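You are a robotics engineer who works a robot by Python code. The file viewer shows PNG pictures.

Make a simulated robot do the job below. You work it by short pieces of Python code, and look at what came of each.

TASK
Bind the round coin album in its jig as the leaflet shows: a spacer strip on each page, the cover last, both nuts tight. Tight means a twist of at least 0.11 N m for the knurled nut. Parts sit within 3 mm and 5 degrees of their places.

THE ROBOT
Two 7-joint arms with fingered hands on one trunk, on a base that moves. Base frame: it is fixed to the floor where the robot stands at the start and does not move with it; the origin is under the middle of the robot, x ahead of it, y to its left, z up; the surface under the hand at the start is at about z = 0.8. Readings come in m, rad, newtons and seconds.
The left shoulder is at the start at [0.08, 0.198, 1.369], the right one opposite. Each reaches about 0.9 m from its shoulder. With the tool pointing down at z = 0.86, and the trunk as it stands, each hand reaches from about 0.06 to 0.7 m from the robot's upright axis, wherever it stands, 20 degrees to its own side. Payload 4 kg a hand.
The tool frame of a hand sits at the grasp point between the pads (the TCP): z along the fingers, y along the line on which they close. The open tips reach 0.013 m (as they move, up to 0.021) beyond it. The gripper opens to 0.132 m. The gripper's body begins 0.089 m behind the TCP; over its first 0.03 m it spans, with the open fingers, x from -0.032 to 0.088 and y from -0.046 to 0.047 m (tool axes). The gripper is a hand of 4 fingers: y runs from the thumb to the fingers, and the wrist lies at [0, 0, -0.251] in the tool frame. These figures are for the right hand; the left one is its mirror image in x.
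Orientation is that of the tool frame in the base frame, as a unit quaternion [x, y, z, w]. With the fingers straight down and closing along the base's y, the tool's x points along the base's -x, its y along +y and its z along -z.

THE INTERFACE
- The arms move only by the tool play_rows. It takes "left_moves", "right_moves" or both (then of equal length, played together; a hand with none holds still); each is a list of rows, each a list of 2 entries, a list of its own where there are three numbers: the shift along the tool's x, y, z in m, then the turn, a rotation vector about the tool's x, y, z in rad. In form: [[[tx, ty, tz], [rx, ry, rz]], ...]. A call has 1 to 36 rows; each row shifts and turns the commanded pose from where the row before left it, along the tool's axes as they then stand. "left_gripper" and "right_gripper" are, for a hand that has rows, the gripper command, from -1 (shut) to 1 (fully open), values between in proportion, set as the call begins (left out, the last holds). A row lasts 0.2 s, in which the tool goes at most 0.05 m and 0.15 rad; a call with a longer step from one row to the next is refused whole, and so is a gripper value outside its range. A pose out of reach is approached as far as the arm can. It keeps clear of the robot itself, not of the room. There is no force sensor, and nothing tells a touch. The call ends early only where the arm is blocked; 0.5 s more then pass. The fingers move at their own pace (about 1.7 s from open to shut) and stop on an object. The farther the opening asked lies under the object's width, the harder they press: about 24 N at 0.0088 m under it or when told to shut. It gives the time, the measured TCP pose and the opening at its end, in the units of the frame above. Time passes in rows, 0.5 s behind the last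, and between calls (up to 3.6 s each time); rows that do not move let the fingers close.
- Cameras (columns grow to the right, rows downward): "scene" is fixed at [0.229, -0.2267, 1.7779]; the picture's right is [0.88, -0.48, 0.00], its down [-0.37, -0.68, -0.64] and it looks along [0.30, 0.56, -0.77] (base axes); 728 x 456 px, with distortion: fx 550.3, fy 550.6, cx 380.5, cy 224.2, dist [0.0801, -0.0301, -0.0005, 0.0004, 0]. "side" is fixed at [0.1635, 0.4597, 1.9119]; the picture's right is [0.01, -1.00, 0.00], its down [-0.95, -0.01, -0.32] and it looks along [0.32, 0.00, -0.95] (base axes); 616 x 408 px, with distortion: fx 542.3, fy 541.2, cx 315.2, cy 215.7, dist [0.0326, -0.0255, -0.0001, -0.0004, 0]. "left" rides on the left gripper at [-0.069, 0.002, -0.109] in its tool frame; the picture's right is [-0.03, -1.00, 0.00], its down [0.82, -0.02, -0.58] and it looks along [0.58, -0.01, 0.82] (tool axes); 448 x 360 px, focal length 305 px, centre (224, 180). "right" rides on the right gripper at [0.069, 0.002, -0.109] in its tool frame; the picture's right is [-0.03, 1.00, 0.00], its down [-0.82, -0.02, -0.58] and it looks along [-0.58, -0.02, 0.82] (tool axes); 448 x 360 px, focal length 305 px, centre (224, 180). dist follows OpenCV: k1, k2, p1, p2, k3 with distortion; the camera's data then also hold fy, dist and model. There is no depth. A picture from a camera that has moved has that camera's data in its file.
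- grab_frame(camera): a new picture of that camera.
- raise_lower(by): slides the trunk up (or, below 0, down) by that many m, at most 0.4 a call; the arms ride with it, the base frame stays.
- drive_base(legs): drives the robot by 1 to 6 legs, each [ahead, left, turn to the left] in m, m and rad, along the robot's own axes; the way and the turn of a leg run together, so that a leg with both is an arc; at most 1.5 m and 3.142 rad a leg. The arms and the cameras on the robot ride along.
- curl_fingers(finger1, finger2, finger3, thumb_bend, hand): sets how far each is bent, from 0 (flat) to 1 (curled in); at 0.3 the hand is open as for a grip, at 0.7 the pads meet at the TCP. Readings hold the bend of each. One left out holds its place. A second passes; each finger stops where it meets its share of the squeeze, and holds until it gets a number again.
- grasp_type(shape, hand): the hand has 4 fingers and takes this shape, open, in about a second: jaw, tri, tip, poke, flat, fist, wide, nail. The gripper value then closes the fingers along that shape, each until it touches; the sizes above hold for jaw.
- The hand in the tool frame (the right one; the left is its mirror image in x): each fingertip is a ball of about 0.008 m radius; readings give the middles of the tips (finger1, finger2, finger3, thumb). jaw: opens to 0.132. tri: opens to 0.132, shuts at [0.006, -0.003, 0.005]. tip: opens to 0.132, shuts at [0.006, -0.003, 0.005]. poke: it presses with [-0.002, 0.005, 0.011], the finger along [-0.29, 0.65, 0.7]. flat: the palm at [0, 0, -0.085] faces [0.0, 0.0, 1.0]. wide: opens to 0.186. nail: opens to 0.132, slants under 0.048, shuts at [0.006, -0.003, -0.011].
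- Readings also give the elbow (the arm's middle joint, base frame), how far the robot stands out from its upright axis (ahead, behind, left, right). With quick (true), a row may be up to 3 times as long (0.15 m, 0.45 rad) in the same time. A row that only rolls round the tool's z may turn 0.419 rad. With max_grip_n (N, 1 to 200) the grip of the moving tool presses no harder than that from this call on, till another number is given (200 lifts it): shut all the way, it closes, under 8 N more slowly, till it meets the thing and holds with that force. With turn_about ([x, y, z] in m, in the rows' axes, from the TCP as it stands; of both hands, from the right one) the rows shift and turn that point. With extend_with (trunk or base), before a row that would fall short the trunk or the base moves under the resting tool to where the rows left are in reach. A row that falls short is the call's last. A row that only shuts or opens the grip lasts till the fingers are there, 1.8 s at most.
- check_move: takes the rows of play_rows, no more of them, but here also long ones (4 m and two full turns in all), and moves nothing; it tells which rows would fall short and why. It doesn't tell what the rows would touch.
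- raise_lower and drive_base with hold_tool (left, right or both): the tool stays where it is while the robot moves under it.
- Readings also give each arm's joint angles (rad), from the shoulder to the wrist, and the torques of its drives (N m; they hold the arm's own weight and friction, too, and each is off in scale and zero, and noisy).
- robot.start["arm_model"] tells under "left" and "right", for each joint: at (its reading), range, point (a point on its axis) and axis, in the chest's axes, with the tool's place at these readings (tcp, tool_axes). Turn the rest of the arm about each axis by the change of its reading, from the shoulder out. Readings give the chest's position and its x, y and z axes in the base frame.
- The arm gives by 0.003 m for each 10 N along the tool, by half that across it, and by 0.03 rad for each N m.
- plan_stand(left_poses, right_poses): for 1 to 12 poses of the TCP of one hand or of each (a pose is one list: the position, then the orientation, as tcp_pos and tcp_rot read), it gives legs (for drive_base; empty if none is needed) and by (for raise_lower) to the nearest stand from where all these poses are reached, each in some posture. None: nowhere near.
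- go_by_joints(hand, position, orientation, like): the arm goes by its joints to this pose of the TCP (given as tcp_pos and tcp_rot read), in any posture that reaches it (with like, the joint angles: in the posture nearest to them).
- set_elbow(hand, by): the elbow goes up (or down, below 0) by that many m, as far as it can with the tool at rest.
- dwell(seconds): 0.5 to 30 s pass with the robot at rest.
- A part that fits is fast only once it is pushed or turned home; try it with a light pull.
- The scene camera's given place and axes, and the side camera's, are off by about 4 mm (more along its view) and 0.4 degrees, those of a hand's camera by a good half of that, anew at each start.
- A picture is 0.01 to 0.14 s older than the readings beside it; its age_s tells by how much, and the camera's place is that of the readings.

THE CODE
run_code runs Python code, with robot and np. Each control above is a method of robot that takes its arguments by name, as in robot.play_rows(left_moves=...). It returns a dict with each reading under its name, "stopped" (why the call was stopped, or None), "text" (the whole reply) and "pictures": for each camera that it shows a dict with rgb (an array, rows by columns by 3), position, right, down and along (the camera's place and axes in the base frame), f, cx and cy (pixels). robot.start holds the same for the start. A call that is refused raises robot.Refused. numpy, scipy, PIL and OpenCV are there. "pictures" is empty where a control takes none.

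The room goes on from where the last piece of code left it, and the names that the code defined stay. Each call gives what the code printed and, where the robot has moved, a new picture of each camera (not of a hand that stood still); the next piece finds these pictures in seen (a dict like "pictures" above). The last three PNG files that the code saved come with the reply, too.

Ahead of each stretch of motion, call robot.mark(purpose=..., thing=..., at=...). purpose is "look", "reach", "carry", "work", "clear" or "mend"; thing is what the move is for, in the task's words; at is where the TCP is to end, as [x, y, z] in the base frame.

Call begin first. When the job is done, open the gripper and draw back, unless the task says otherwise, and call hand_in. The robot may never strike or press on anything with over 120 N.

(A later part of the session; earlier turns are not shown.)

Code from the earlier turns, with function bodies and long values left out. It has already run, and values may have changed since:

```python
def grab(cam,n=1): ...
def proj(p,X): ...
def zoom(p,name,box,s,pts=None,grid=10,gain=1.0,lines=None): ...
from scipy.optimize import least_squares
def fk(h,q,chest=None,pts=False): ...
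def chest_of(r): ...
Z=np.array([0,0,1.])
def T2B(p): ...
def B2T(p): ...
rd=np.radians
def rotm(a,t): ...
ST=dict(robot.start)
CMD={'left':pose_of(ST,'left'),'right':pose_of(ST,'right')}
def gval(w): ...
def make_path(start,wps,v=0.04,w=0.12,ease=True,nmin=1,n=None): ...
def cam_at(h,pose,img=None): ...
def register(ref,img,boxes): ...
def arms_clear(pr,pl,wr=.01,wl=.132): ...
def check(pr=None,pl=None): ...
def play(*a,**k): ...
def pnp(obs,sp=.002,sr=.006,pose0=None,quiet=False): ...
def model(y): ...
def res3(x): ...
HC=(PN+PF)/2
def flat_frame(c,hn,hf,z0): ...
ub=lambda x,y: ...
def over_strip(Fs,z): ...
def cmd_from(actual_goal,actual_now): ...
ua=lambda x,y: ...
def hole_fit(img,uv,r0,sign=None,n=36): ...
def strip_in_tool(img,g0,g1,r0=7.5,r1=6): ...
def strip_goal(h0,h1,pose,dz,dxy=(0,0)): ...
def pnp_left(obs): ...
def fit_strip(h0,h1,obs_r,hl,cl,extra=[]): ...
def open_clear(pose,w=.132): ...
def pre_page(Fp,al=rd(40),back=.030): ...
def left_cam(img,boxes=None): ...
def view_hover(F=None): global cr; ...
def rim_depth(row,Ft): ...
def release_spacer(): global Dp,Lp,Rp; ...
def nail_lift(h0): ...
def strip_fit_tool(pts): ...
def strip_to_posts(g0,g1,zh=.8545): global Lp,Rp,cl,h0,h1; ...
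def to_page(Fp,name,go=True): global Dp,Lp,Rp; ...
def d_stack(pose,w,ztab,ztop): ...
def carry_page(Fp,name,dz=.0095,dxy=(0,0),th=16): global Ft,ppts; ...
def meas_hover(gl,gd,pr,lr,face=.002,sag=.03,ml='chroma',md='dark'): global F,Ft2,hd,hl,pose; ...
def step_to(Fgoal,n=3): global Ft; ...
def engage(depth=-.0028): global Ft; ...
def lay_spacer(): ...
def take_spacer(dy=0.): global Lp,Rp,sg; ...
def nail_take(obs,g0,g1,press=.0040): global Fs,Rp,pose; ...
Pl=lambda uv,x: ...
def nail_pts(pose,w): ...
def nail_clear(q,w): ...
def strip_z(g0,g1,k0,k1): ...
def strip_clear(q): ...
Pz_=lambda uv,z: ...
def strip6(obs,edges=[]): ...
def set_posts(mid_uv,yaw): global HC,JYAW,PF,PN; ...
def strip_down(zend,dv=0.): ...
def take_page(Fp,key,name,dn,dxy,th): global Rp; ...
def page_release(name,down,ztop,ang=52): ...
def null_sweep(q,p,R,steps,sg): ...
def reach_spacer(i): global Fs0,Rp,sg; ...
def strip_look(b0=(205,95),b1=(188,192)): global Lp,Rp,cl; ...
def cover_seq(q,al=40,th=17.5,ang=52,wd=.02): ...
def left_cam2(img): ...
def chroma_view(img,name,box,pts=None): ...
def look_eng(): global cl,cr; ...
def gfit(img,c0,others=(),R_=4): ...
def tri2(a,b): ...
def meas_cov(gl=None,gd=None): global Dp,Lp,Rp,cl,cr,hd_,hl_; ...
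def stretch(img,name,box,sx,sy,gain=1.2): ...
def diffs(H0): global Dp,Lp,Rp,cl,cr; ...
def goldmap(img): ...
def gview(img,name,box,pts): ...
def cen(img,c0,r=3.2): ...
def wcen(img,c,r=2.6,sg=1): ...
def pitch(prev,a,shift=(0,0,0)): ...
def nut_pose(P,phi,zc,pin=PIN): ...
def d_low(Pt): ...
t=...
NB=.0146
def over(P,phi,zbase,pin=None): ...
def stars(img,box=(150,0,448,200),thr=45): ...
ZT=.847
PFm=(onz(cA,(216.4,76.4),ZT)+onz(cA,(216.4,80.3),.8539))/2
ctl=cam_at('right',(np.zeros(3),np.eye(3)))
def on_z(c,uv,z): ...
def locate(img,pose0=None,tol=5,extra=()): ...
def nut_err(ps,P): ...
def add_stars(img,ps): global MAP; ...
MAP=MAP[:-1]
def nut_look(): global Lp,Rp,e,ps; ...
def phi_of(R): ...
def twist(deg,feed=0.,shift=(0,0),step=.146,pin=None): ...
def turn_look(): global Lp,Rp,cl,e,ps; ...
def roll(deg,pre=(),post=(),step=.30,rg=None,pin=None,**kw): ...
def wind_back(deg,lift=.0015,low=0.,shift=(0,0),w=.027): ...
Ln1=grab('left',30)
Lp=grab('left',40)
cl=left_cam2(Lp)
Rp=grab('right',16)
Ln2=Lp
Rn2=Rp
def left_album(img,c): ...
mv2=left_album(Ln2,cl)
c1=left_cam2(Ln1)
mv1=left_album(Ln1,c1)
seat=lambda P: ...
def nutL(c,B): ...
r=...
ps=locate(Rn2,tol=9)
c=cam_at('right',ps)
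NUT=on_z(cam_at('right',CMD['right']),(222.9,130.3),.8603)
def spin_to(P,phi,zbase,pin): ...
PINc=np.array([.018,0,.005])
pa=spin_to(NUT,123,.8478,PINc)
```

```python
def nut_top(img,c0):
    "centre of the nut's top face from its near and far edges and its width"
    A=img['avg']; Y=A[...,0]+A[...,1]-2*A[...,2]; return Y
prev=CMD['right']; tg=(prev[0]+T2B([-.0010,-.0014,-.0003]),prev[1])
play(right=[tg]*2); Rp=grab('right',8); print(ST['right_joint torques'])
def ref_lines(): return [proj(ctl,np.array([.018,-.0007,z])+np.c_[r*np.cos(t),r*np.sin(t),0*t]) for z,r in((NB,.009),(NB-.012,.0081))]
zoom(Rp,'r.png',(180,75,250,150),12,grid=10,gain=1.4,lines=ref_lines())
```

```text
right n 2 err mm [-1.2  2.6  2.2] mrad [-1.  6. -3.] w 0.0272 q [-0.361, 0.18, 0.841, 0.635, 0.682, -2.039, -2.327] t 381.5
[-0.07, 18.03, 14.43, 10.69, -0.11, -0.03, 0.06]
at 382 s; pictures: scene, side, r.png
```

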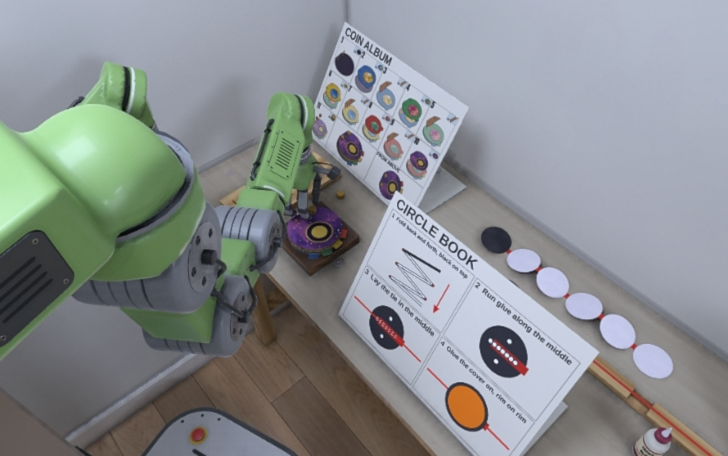

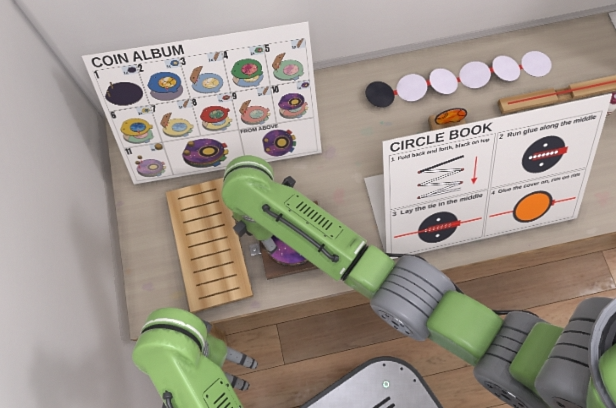

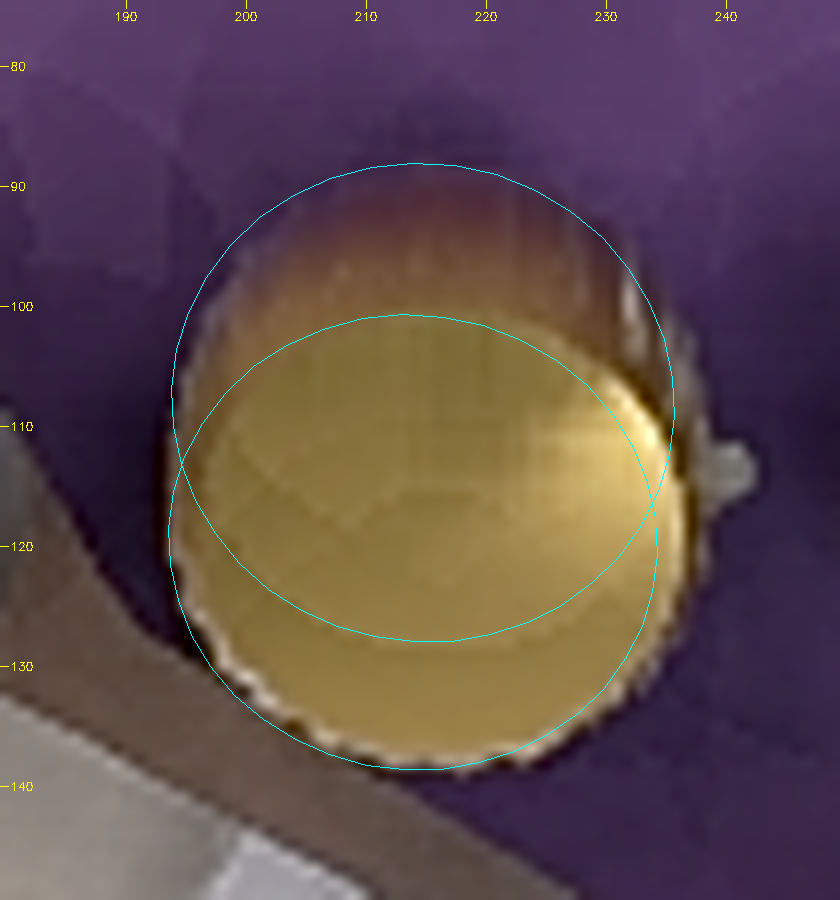

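```python
TQ0=[]
def wrench(tq=None):
    "side force (tool x, y) and twist about the nut from the wrist torques"
    tq=np.array(ST['right_joint torques'] if tq is None else tq); q=np.array(ST['right_joint angles']); p,R,Pj,Aj=fk('right',q,chest_of(ST),True); c=p+R@PINc
    M=np.array([[Aj[j]@np.cross(c-Pj[j],R[:,0]),Aj[j]@np.cross(c-Pj[j],R[:,1]),Aj[j]@R[:,2]] for j in(4,5,6)])
    x=np.linalg.solve(M,tq[4:]-np.array([-.08,-.06,.07])); return x
def turn_look():
    global Rp,Lp,cl
    Rp=grab('right',8); Lp=grab('left',16); cl=left_cam2(Lp); print('phi',round(phi_of(CMD['right'][1])),'torques',ST['right_joint torques'],'Fx Fy twist',np.round(wrench(),3),ST['right_fingertips'])
    zoom(Rp,'r.png',(180,75,250,150),12,grid=10,gain=1.4,lines=ref_lines()); zoom(Lp,'l.png',(170,265,270,345),10,grid=5,gain=1.6)
robot.mark(purpose='work',thing='knurled nut',at=twist(90,pin=PINc)[-1][0].tolist())
play(right=[CMD['right']]*3,rg=-1,max_grip_n=14); print(np.round(wrench(),3)); Rg=grab('right',6); zoom(Rg,'r0.png',(180,75,250,150),12,grid=10,gain=1.4,lines=ref_lines())
```

```text
right n 3 err mm [-1.2  2.6  2. ] mrad [-2.  4. -6.] w 0.0099 q [-0.361, 0.18, 0.841, 0.634, 0.682, -2.037, -2.327] t 382.9
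[-0.033 -0.491  0.029]
at 383 s; pictures: scene, right, side, r0.png
```

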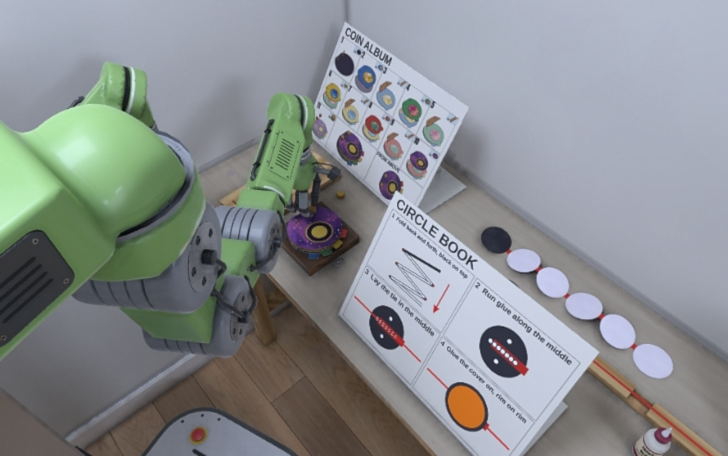

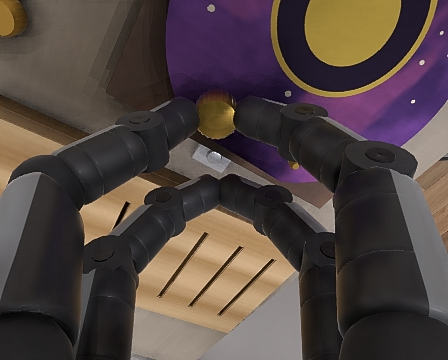

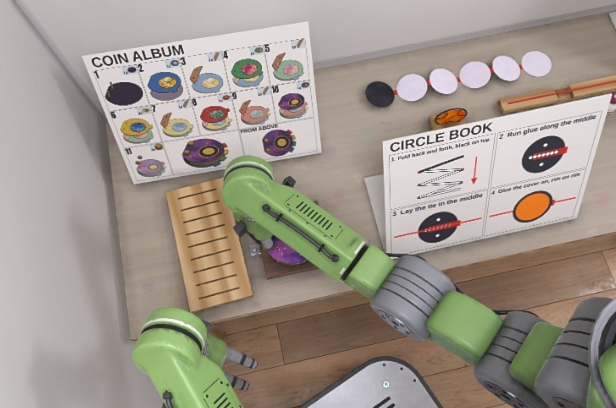

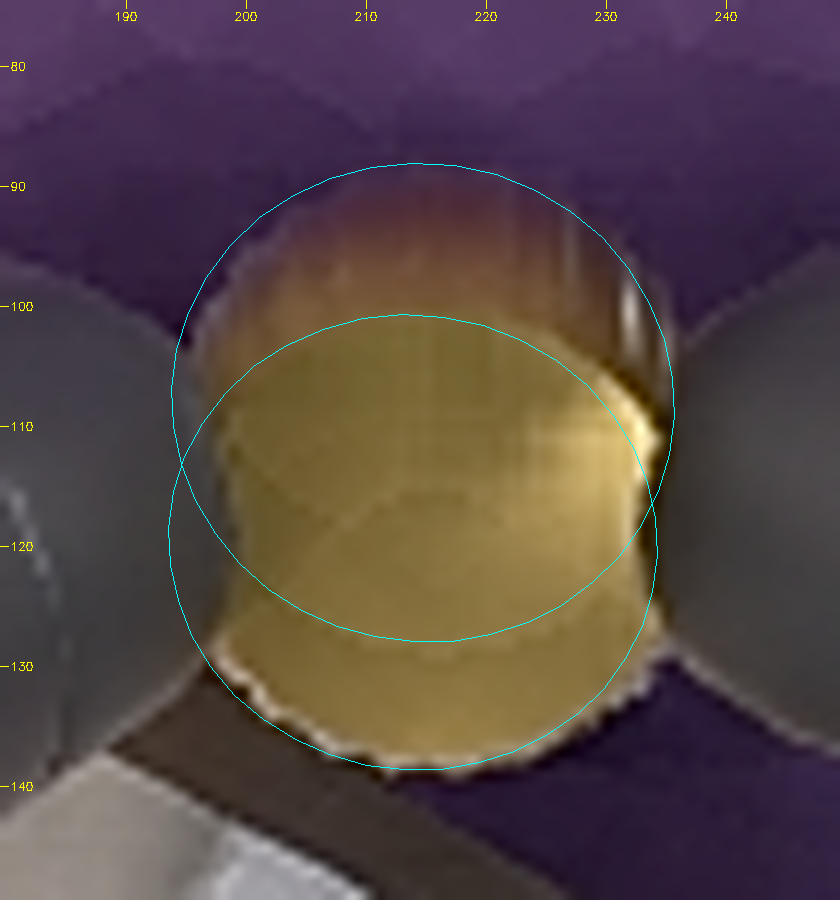

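```python
pin3=np.array([.0181,.0001,.005])
pa=twist(50,.0003,shift=(0,.0006),pin=pin3)
play(right=pa); turn_look()
```

```text
right n 6 err mm [0.8 0.7 1.3] mrad [-5.  2. -4.] w 0.0098 q [-0.349, 0.234, 0.88, 0.485, 0.632, -1.953, -1.513] t 384.6
reg2 [-0.13  0.12] 4
phi 73 torques [0.26, 19.76, 13.64, 10.51, -0.06, -0.05, 0.07] Fx Fy twist [-0.041  0.066 -0.001] [[0.0183, 0.0147, 0.0053], [-0.0182, 0.0045, 0.0035], [-0.0177, -0.005, 0.0045], [0.0189, -0.014, 0.0055]]
at 385 s; pictures: scene, right, side, r.png, l.png
```

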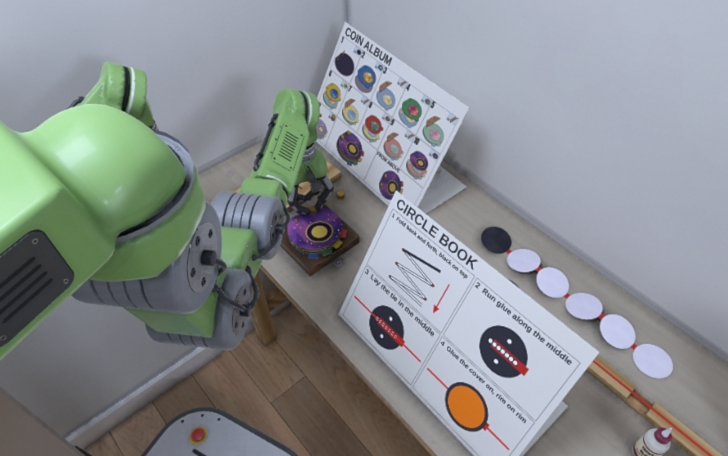

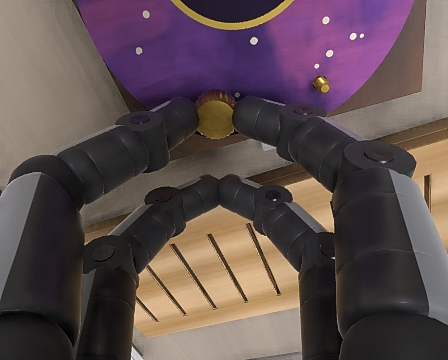

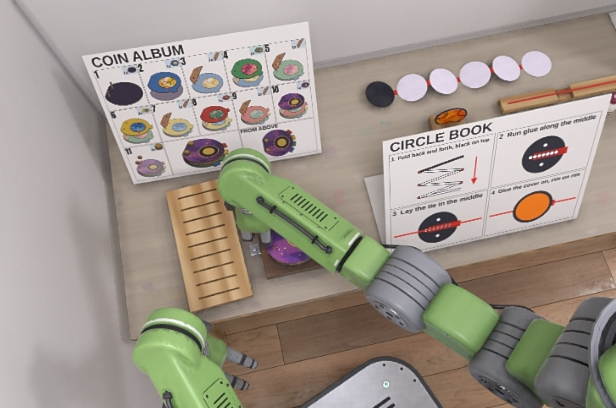

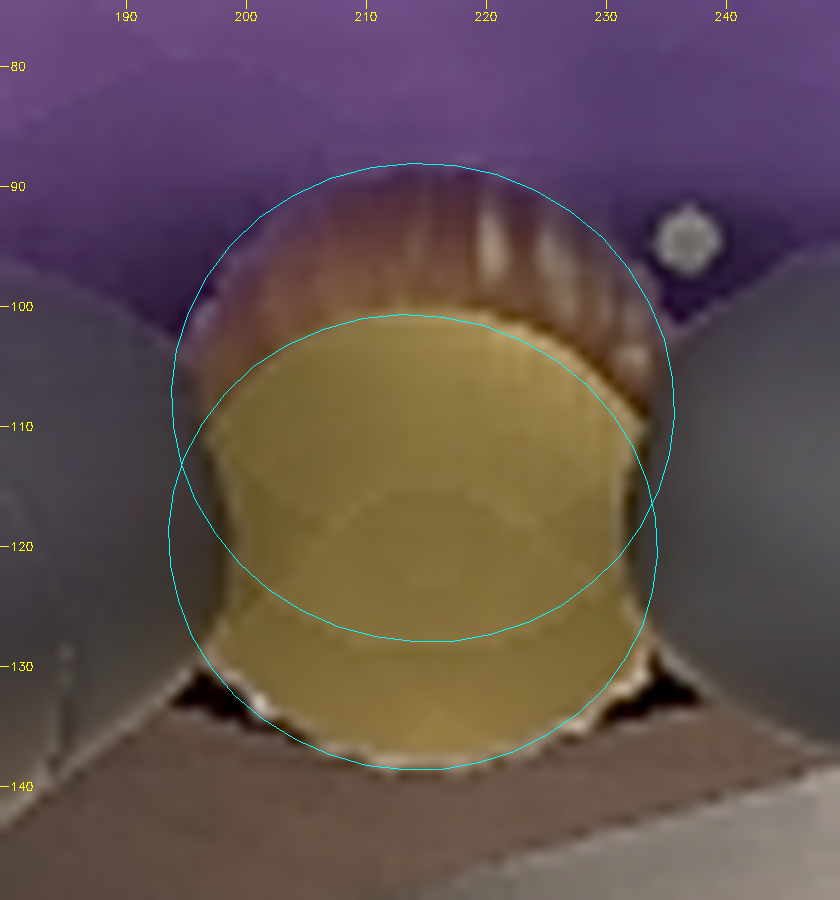

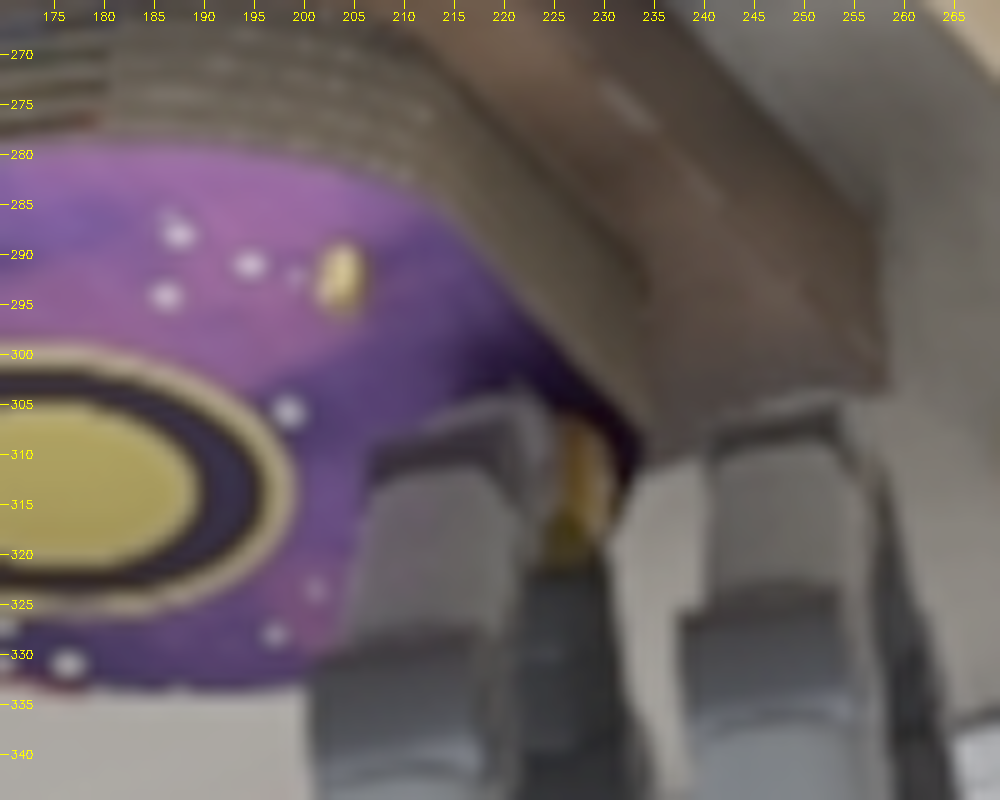

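```python
pa=twist(100,.0004,pin=pin3)
play(right=pa); turn_look(); print(np.round(register(Ln2,Lp,[(182,282,202,299),(150,228,215,255),(150,296,185,326)]),2))
```

```text
right n 12 err mm [1.3 2.2 1.3] mrad [-3.  3. -2.] w 0.0098 q [-0.295, 0.183, 1.084, 0.251, 0.581, -1.841, 0.122] t 387.5
reg2 [-0.1  -0.11] 4
phi -27 torques [-0.24, 18.55, 14.52, 10.0, -0.02, -0.14, 0.11] Fx Fy twist [ 0.508 -0.516  0.049] [[0.0183, 0.0147, 0.0053], [-0.0182, 0.0045, 0.0035], [-0.0177, -0.005, 0.0045], [0.0171, -0.0139, 0.005]]
[[-0.11 -0.21  0.18]
 [-0.06 -0.06  0.07]
 [-0.26 -0.2   0.08]]
at 387 s; pictures: scene, right, side, r.png, l.png
```

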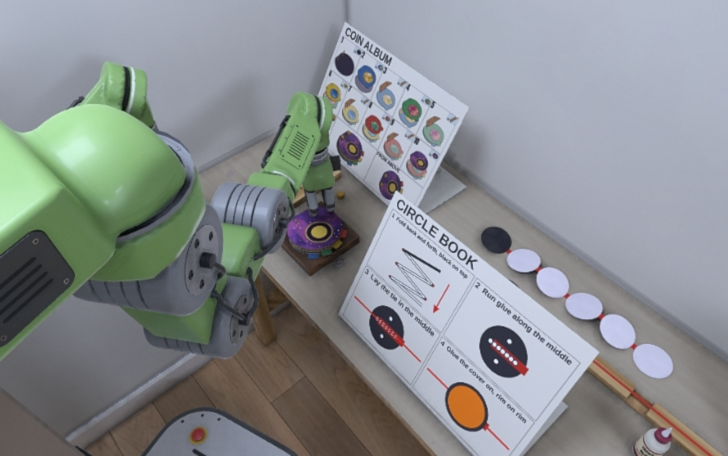

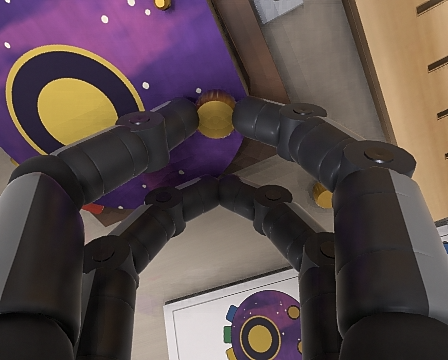

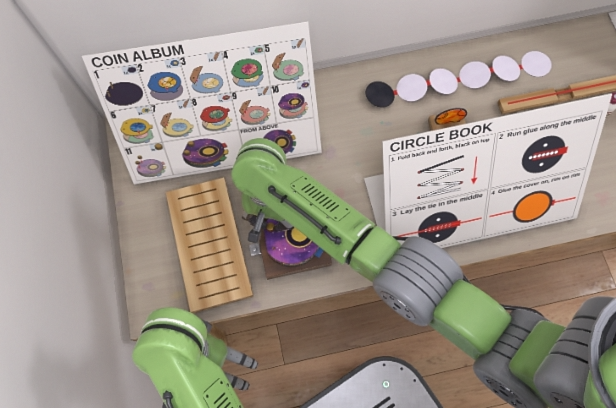

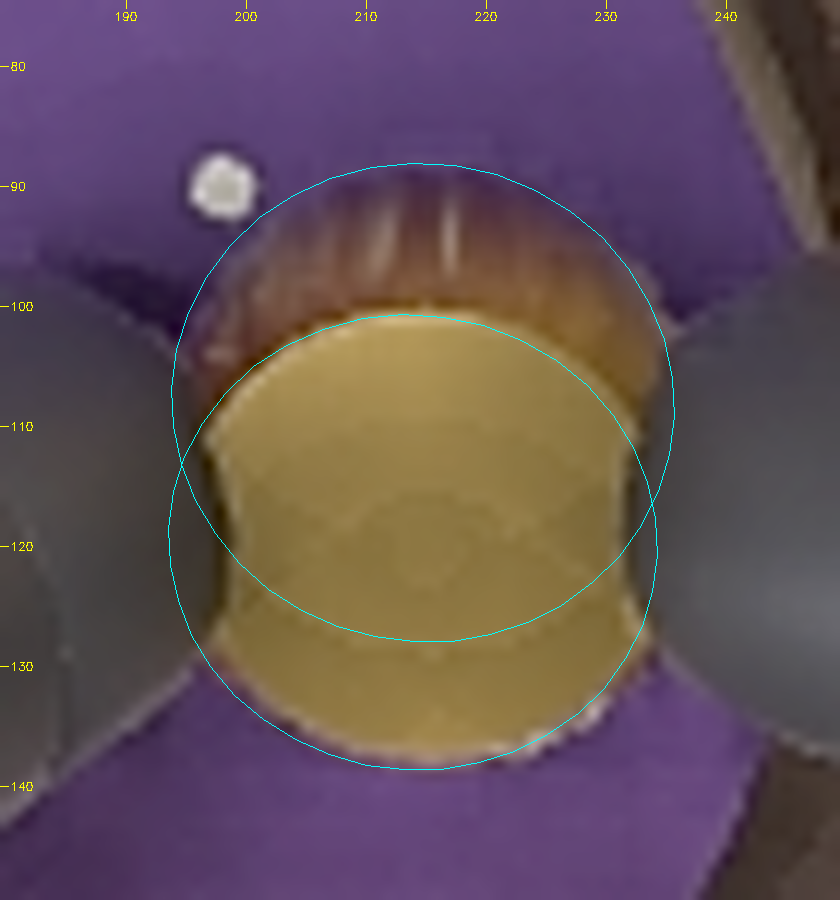

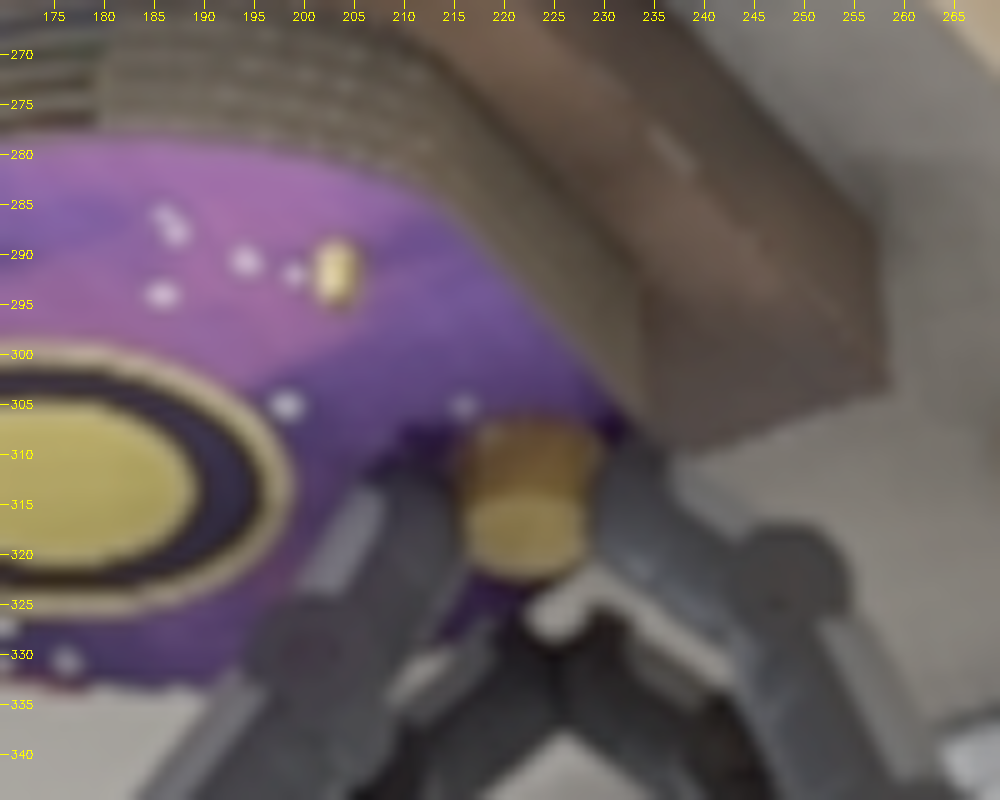

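```python
pa=twist(108,.0003,pin=pin3)
play(right=pa); turn_look(); print(np.round(register(Ln2,Lp,[(182,282,202,299),(150,228,215,255),(150,296,185,326)]),2))
```

```text
right n 13 err mm [0.6 1.2 2.7] mrad [-5.  3. -0.] w 0.0098 q [-0.325, 0.059, 1.36, 0.021, 0.529, -1.733, 1.986] t 390.4
reg2 [-0.08 -0.12] 4
phi -135 torques [-0.15, 18.31, 14.09, 10.23, 0.03, -0.1, 0.08] Fx Fy twist [-0.434 -0.481  0.019] [[0.0183, 0.0147, 0.0053], [-0.0182, 0.0045, 0.0035], [-0.0177, -0.005, 0.0045], [0.0171, -0.0139, 0.005]]
[[-0.16 -0.18  0.67]
 [-0.04 -0.07  0.07]
 [ 0.22 -0.03  0.06]]
at 390 s; pictures: scene, right, side, r.png, l.png
```

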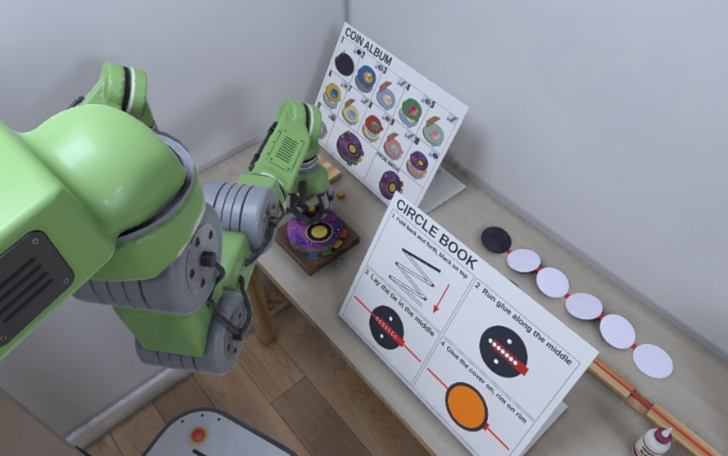

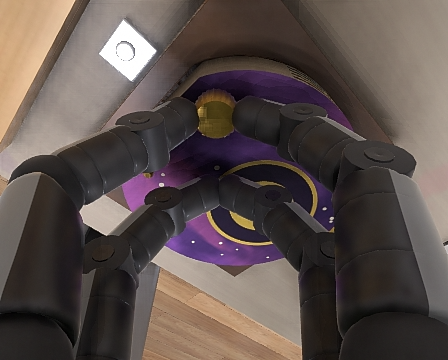

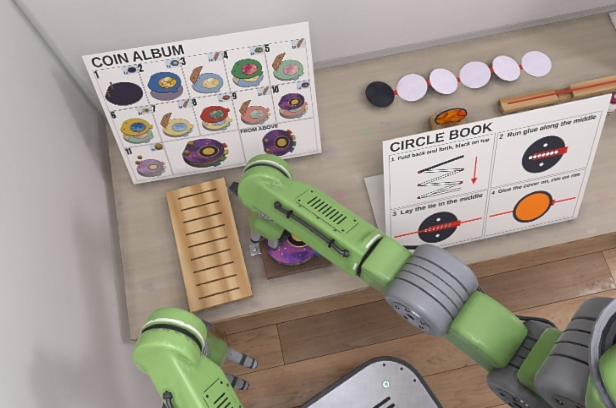

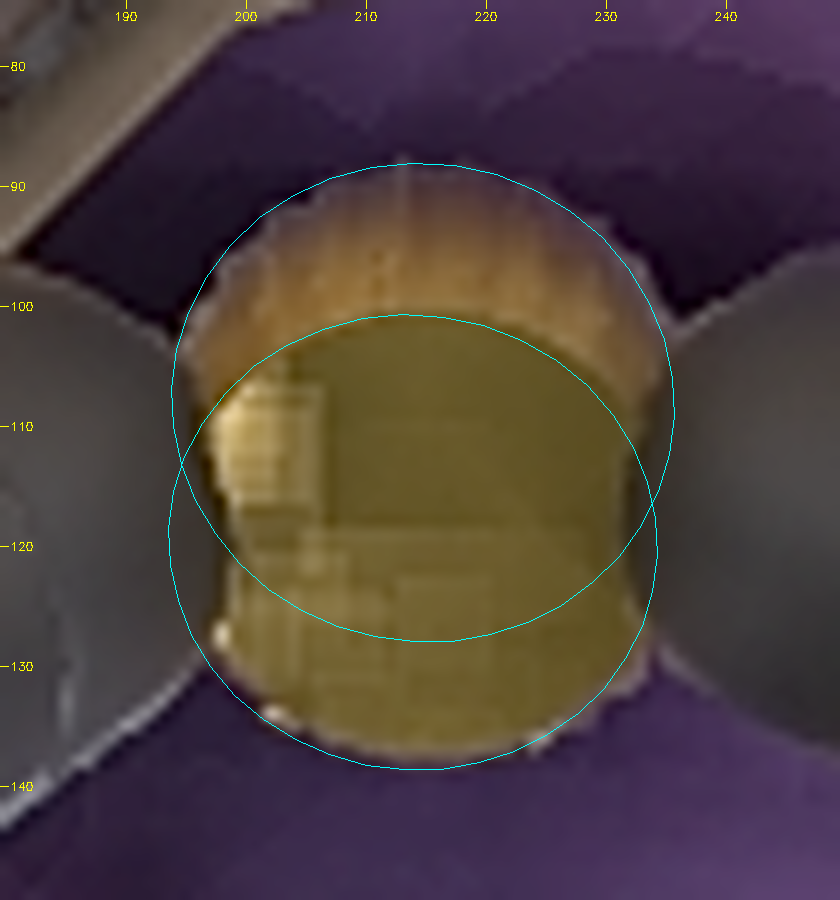

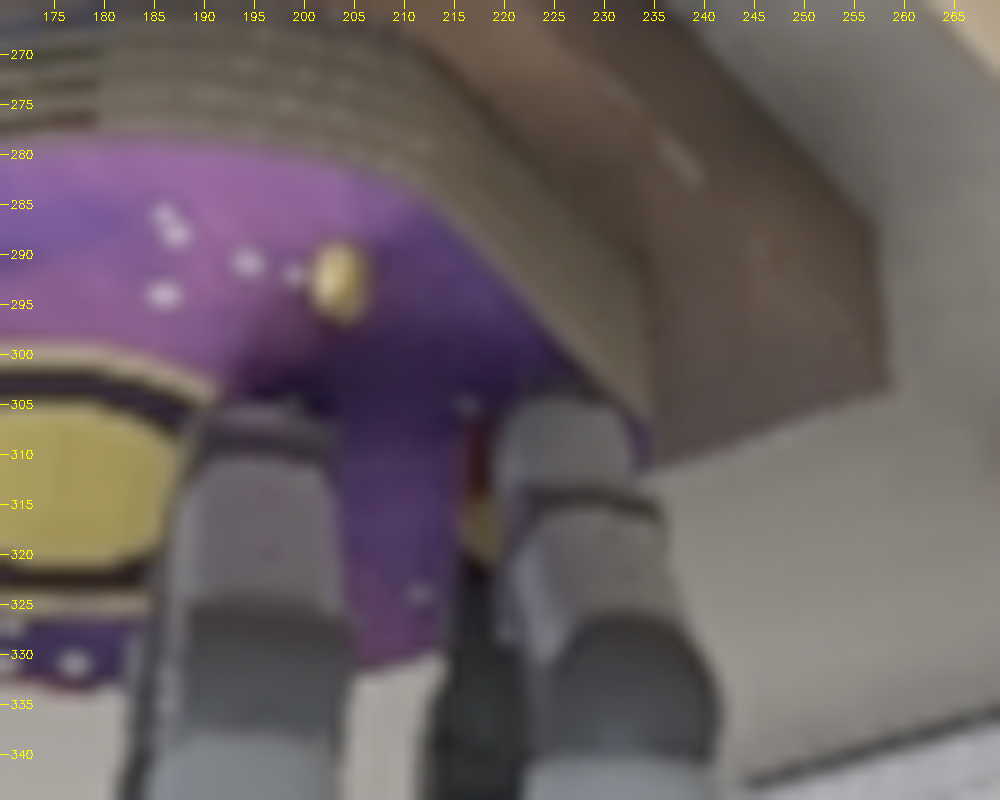

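```python
def rewind(phi,zbase,d=(0,-.0008),pin=pin3,w=.027):
    p,R=CMD['right']; P=p+R@pin+T2B([d[0],d[1],0]); keep=CMD['right']
    up=[(p,R),(p+[0,0,.005],R),(p+[0,0,.0175],R)]
    CMD['right']=up[-1]; pa=up+spin_to(P,phi,zbase,PINc); CMD['right']=keep
    if check(pa):
        robot.mark(purpose='reach',thing='knurled nut',at=pa[-1][0].tolist())
        play(right=pa,rg=gval(w),max_grip_n=30); turn_look()
rewind(123,.8470)
Ln3=grab('left',30); c3_=left_cam2(Ln3); zoom(Ln3,'a.png',(208,298,238,328),30,grid=5,gain=1.7,lines=nutL(c3_,mv2(seat(PFm))[0]))
print(np.round(register(Ln2,Ln3,[(182,282,202,299),(150,228,215,255),(150,296,185,326),(215,311,230,323)]),2))
```

```text
every row is in reach
right n 19 err mm [0.7 1.8 2.1] mrad [ 2. -1.  1.] w 0.0264 q [-0.363, 0.159, 0.911, 0.564, 0.658, -1.995, -2.354] t 395.4
reg2 [-0.2   0.11] 2
phi 123 torques [0.15, 17.57, 14.09, 10.04, -0.17, -0.05, 0.07] Fx Fy twist [ 0.307 -0.372  0.007] [[0.0183, 0.0216, 0.0053], [-0.0177, 0.0202, 0.0051], [-0.0179, -0.0209, 0.005], [0.0186, -0.0223, 0.005]]
reg2 [-0.19  0.11] 2
[[-0.1  -0.04  0.26]
 [-0.16 -0.01  0.09]
 [ 0.11  0.01  0.05]
 [ 0.33 -0.25  0.31]]
at 395 s; pictures: scene, right, side, r.png, l.png, a.png
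```

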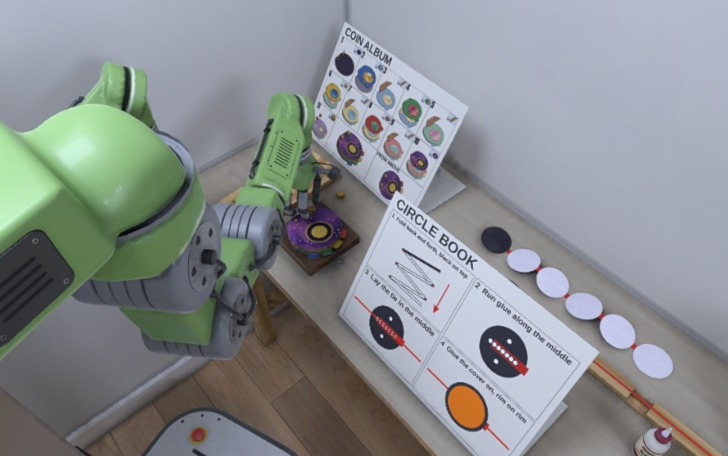

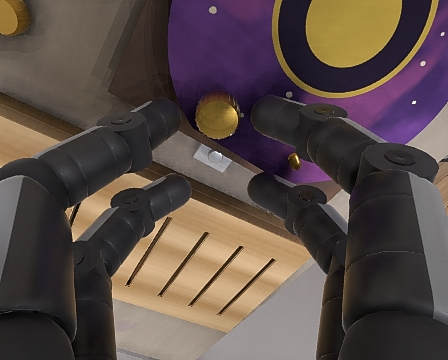

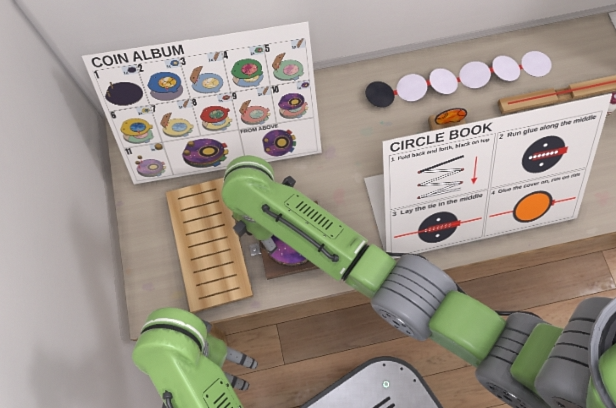

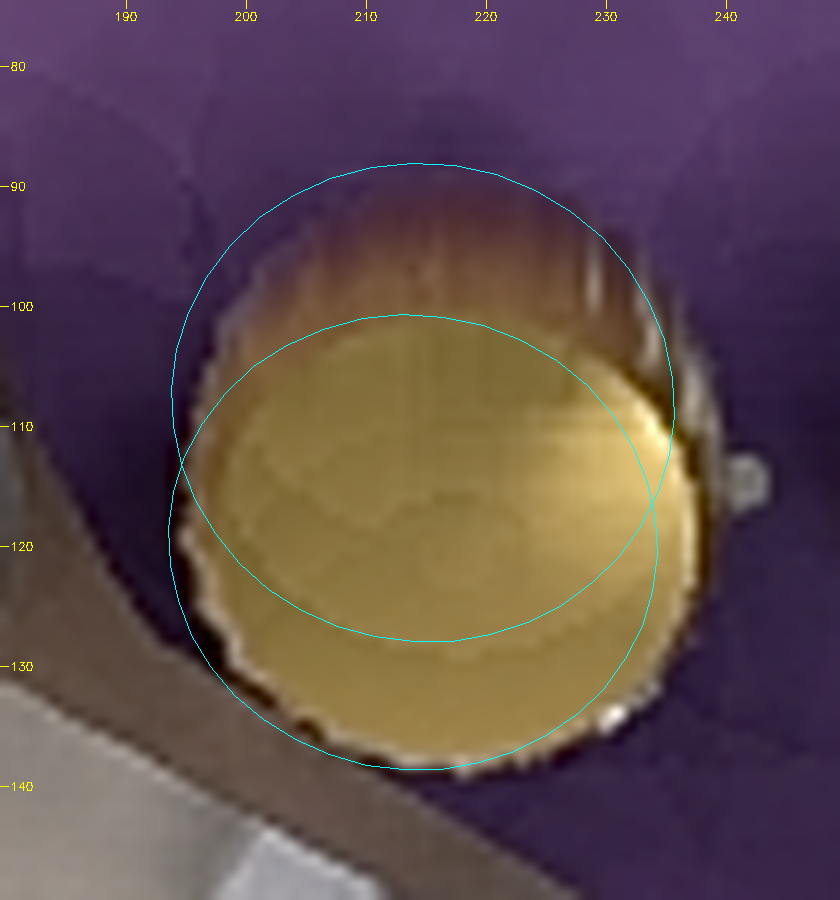

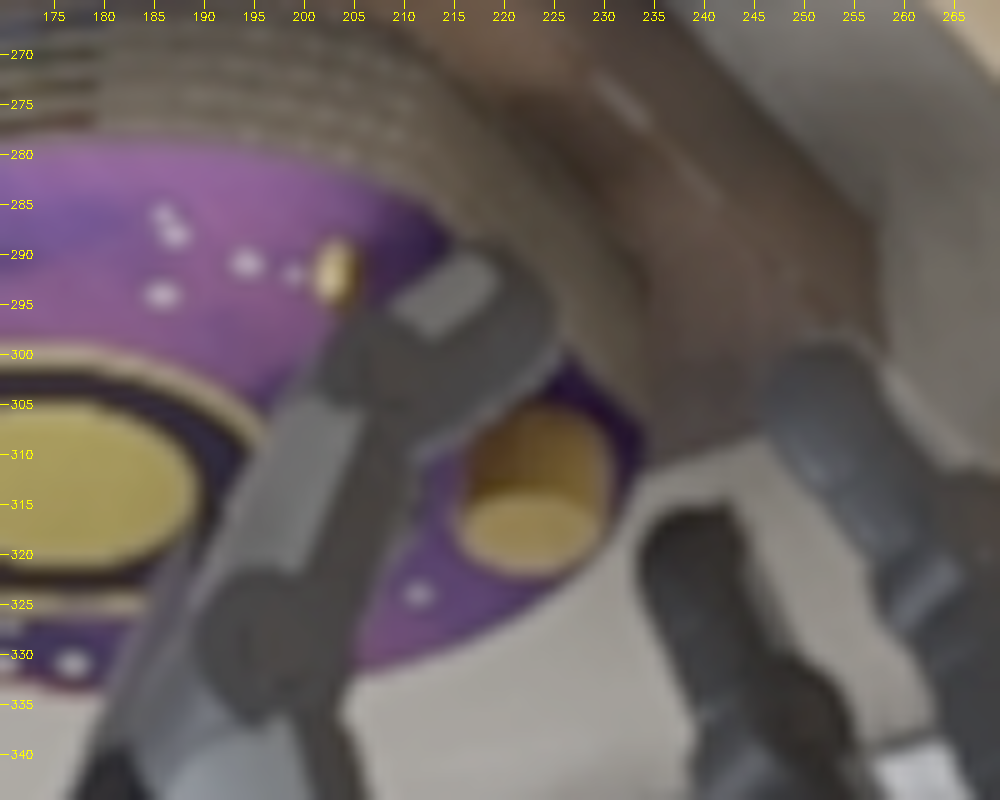

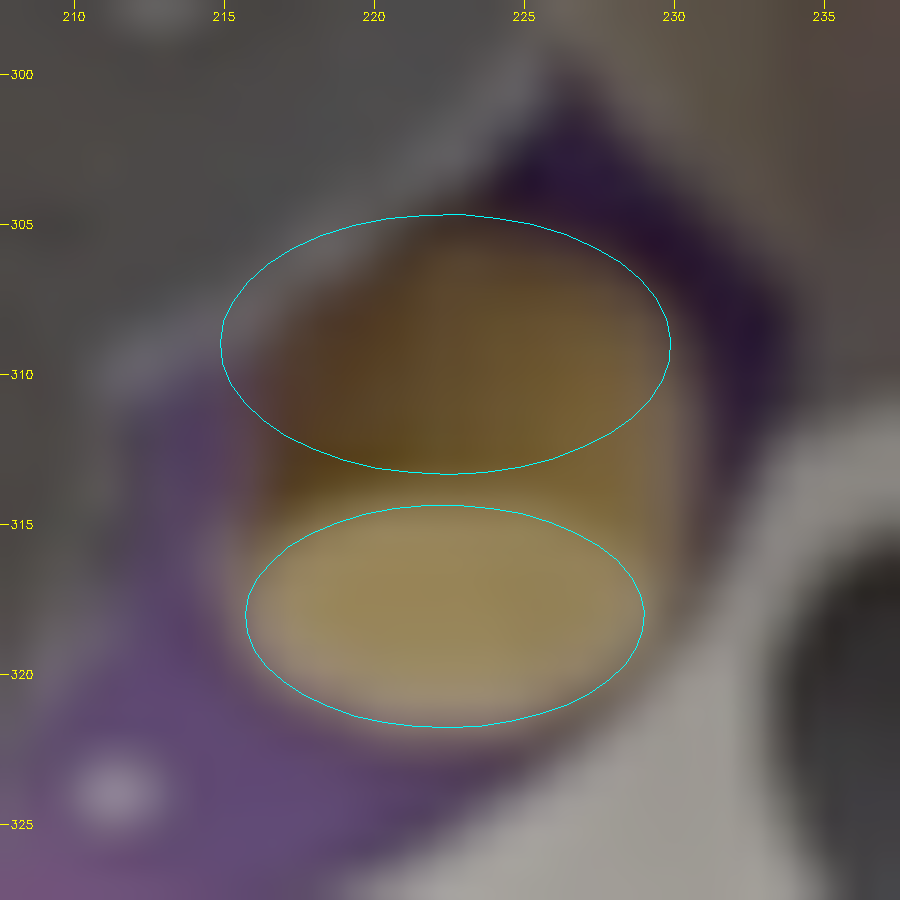

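```python
def regrip(d=(0,0),n=14,dz=0.):
    prev=CMD['right']; tg=(prev[0]+T2B([d[0],d[1],dz]),prev[1])
    robot.mark(purpose='work',thing='knurled nut',at=tg[0].tolist())
    play(right=[tg]*3,rg=-1,max_grip_n=n)
def nut_in_hand(img=None):
    "near and far edge of the nut's top face, on the middle column"
    A=(img or Rp)['avg']; Y=(A[...,0]+A[...,1]-2*A[...,2])[:,211:220].mean(1); g=np.gradient(Y); i=128+np.argmin(g[128:152]); w=np.clip(-g[i-2:i+3],0,None); return float((w*np.arange(i-2,i+3)).sum()/w.sum())
def run(parts,feed=.00085/360,shift=(0,0),pin=None,lim=.07):
    for i,d in enumerate(parts):
        play(right=twist(d,d*feed,shift=shift if i==0 else (0,0),pin=pin3 if pin is None else pin)); x=wrench(); fe=nut_in_hand(grab('right',4))
        print('phi',round(phi_of(CMD['right'][1])),'Fx Fy twist',np.round(x,3),'far edge %.1f'%fe)
        if x[2]>lim or np.hypot(x[0],x[1])>4 or abs(fe-138.3)>3: print('stop to look'); break
    turn_look()
regrip((-.0005,-.0003)); print('far edge',nut_in_hand(grab('right',4)))
run([86,86,86],shift=(.0002,.0008))
```

```text
right n 3 err mm [1.  1.5 0.9] mrad [ 0.  0. -1.] w 0.0096 q [-0.361, 0.157, 0.911, 0.564, 0.658, -1.995, -2.354] t 396.9
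far edge 140.82537408568743
right n 11 err mm [-0.5  1.7  2. ] mrad [-1.  4. -3.] w 0.0091 q [-0.325, 0.243, 0.979, 0.314, 0.595, -1.866, -0.953] t 399.5
phi 37 Fx Fy twist [-2.253 -0.836 -0.045] far edge 140.5
right n 11 err mm [1.1 1.5 1.9] mrad [-1. -2. -9.] w 0.0094 q [-0.29, 0.145, 1.208, 0.124, 0.55, -1.777, 0.476] t 402.0
phi -49 Fx Fy twist [ 0.946 -1.603 -0.071] far edge 142.9
stop to look
reg2 [-0.17 -0.03] 4
phi -49 torques [0.07, 16.45, 12.9, 8.1, 0.12, -0.33, -0.03] Fx Fy twist [ 0.946 -1.603 -0.071] [[0.0184, 0.0143, 0.0046], [-0.0177, 0.0049, 0.0037], [-0.0179, -0.0056, 0.0043], [0.0183, -0.0138, 0.0037]]
at 402 s; pictures: scene, right, side, r.png, l.png
```

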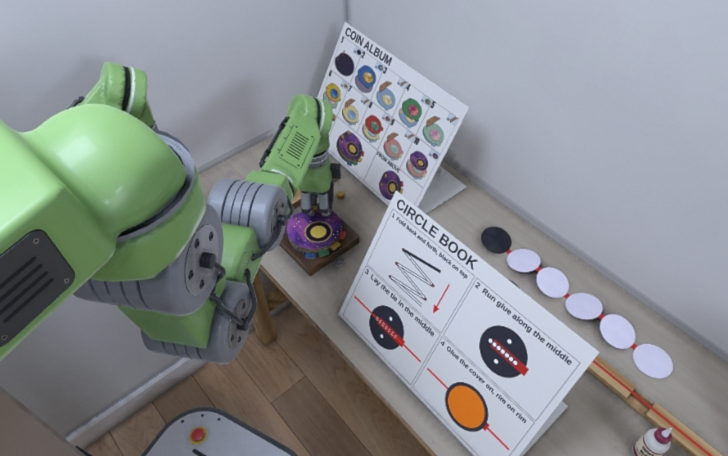

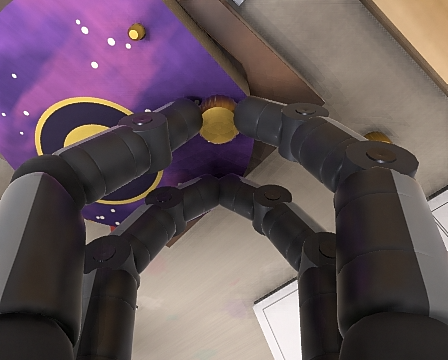

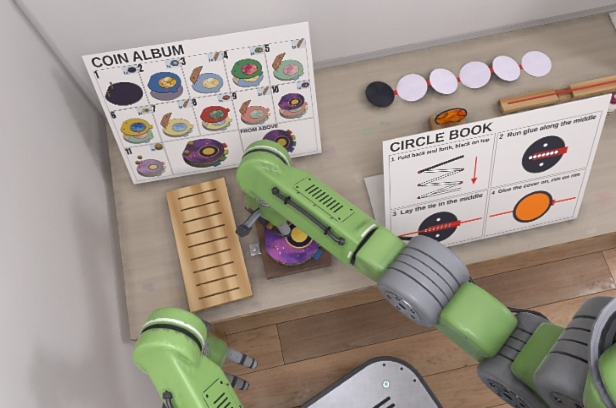

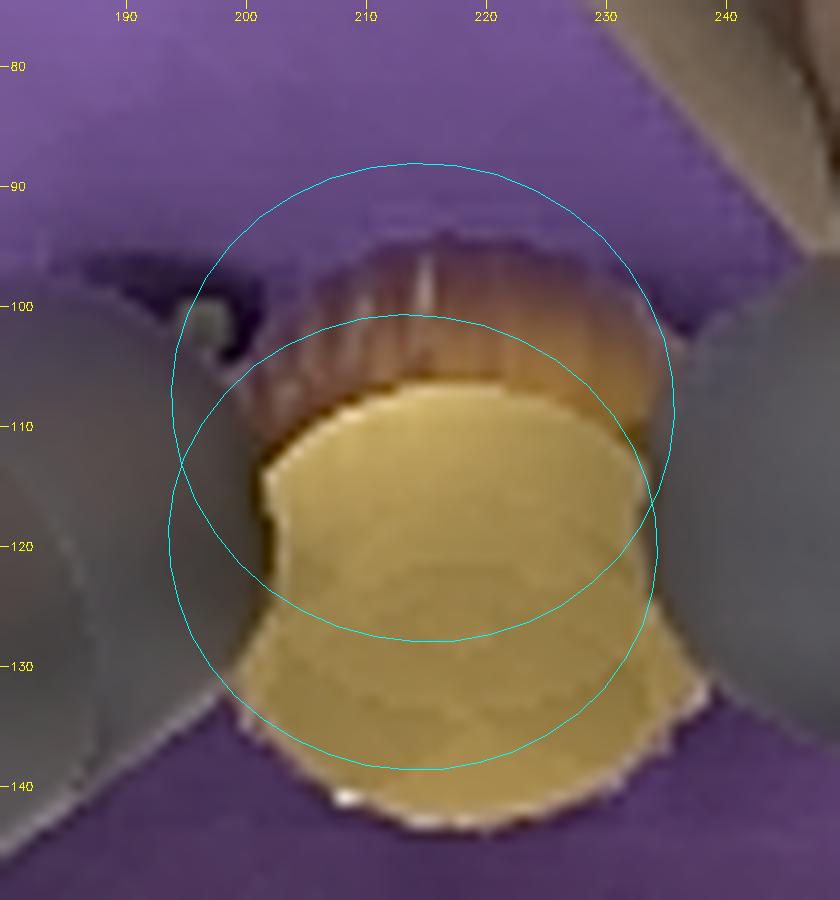

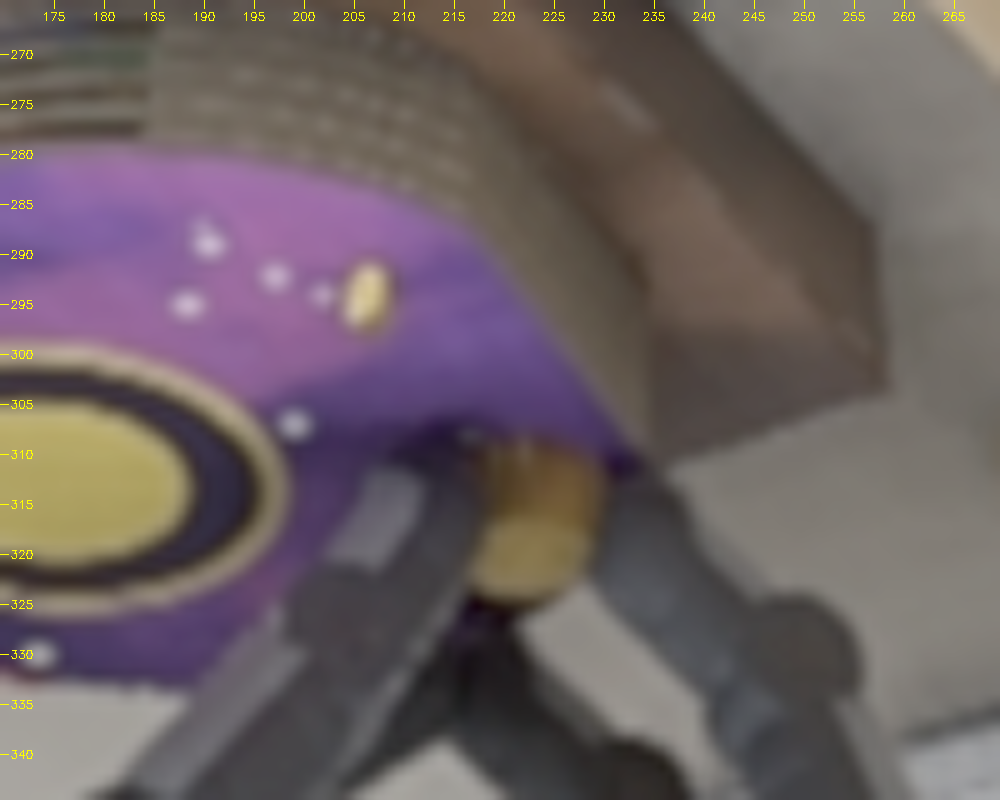

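```python
Lp=grab('left',30); cl=left_cam2(Lp); Rp=grab('right',12); Dp=grab('side',20)
zoom(Lp,'a.png',(125,245,250,325),9,grid=10,gain=1.9); zoom(Ln3,'b.png',(125,245,250,325),9,grid=10,gain=1.9); zoom(Rp,'c.png',(100,0,330,130),5,grid=20,gain=1.7)
```

```text
reg2 [-0.17 -0.03] 4
at 402 s; pictures: a.png, b.png, c.png
```

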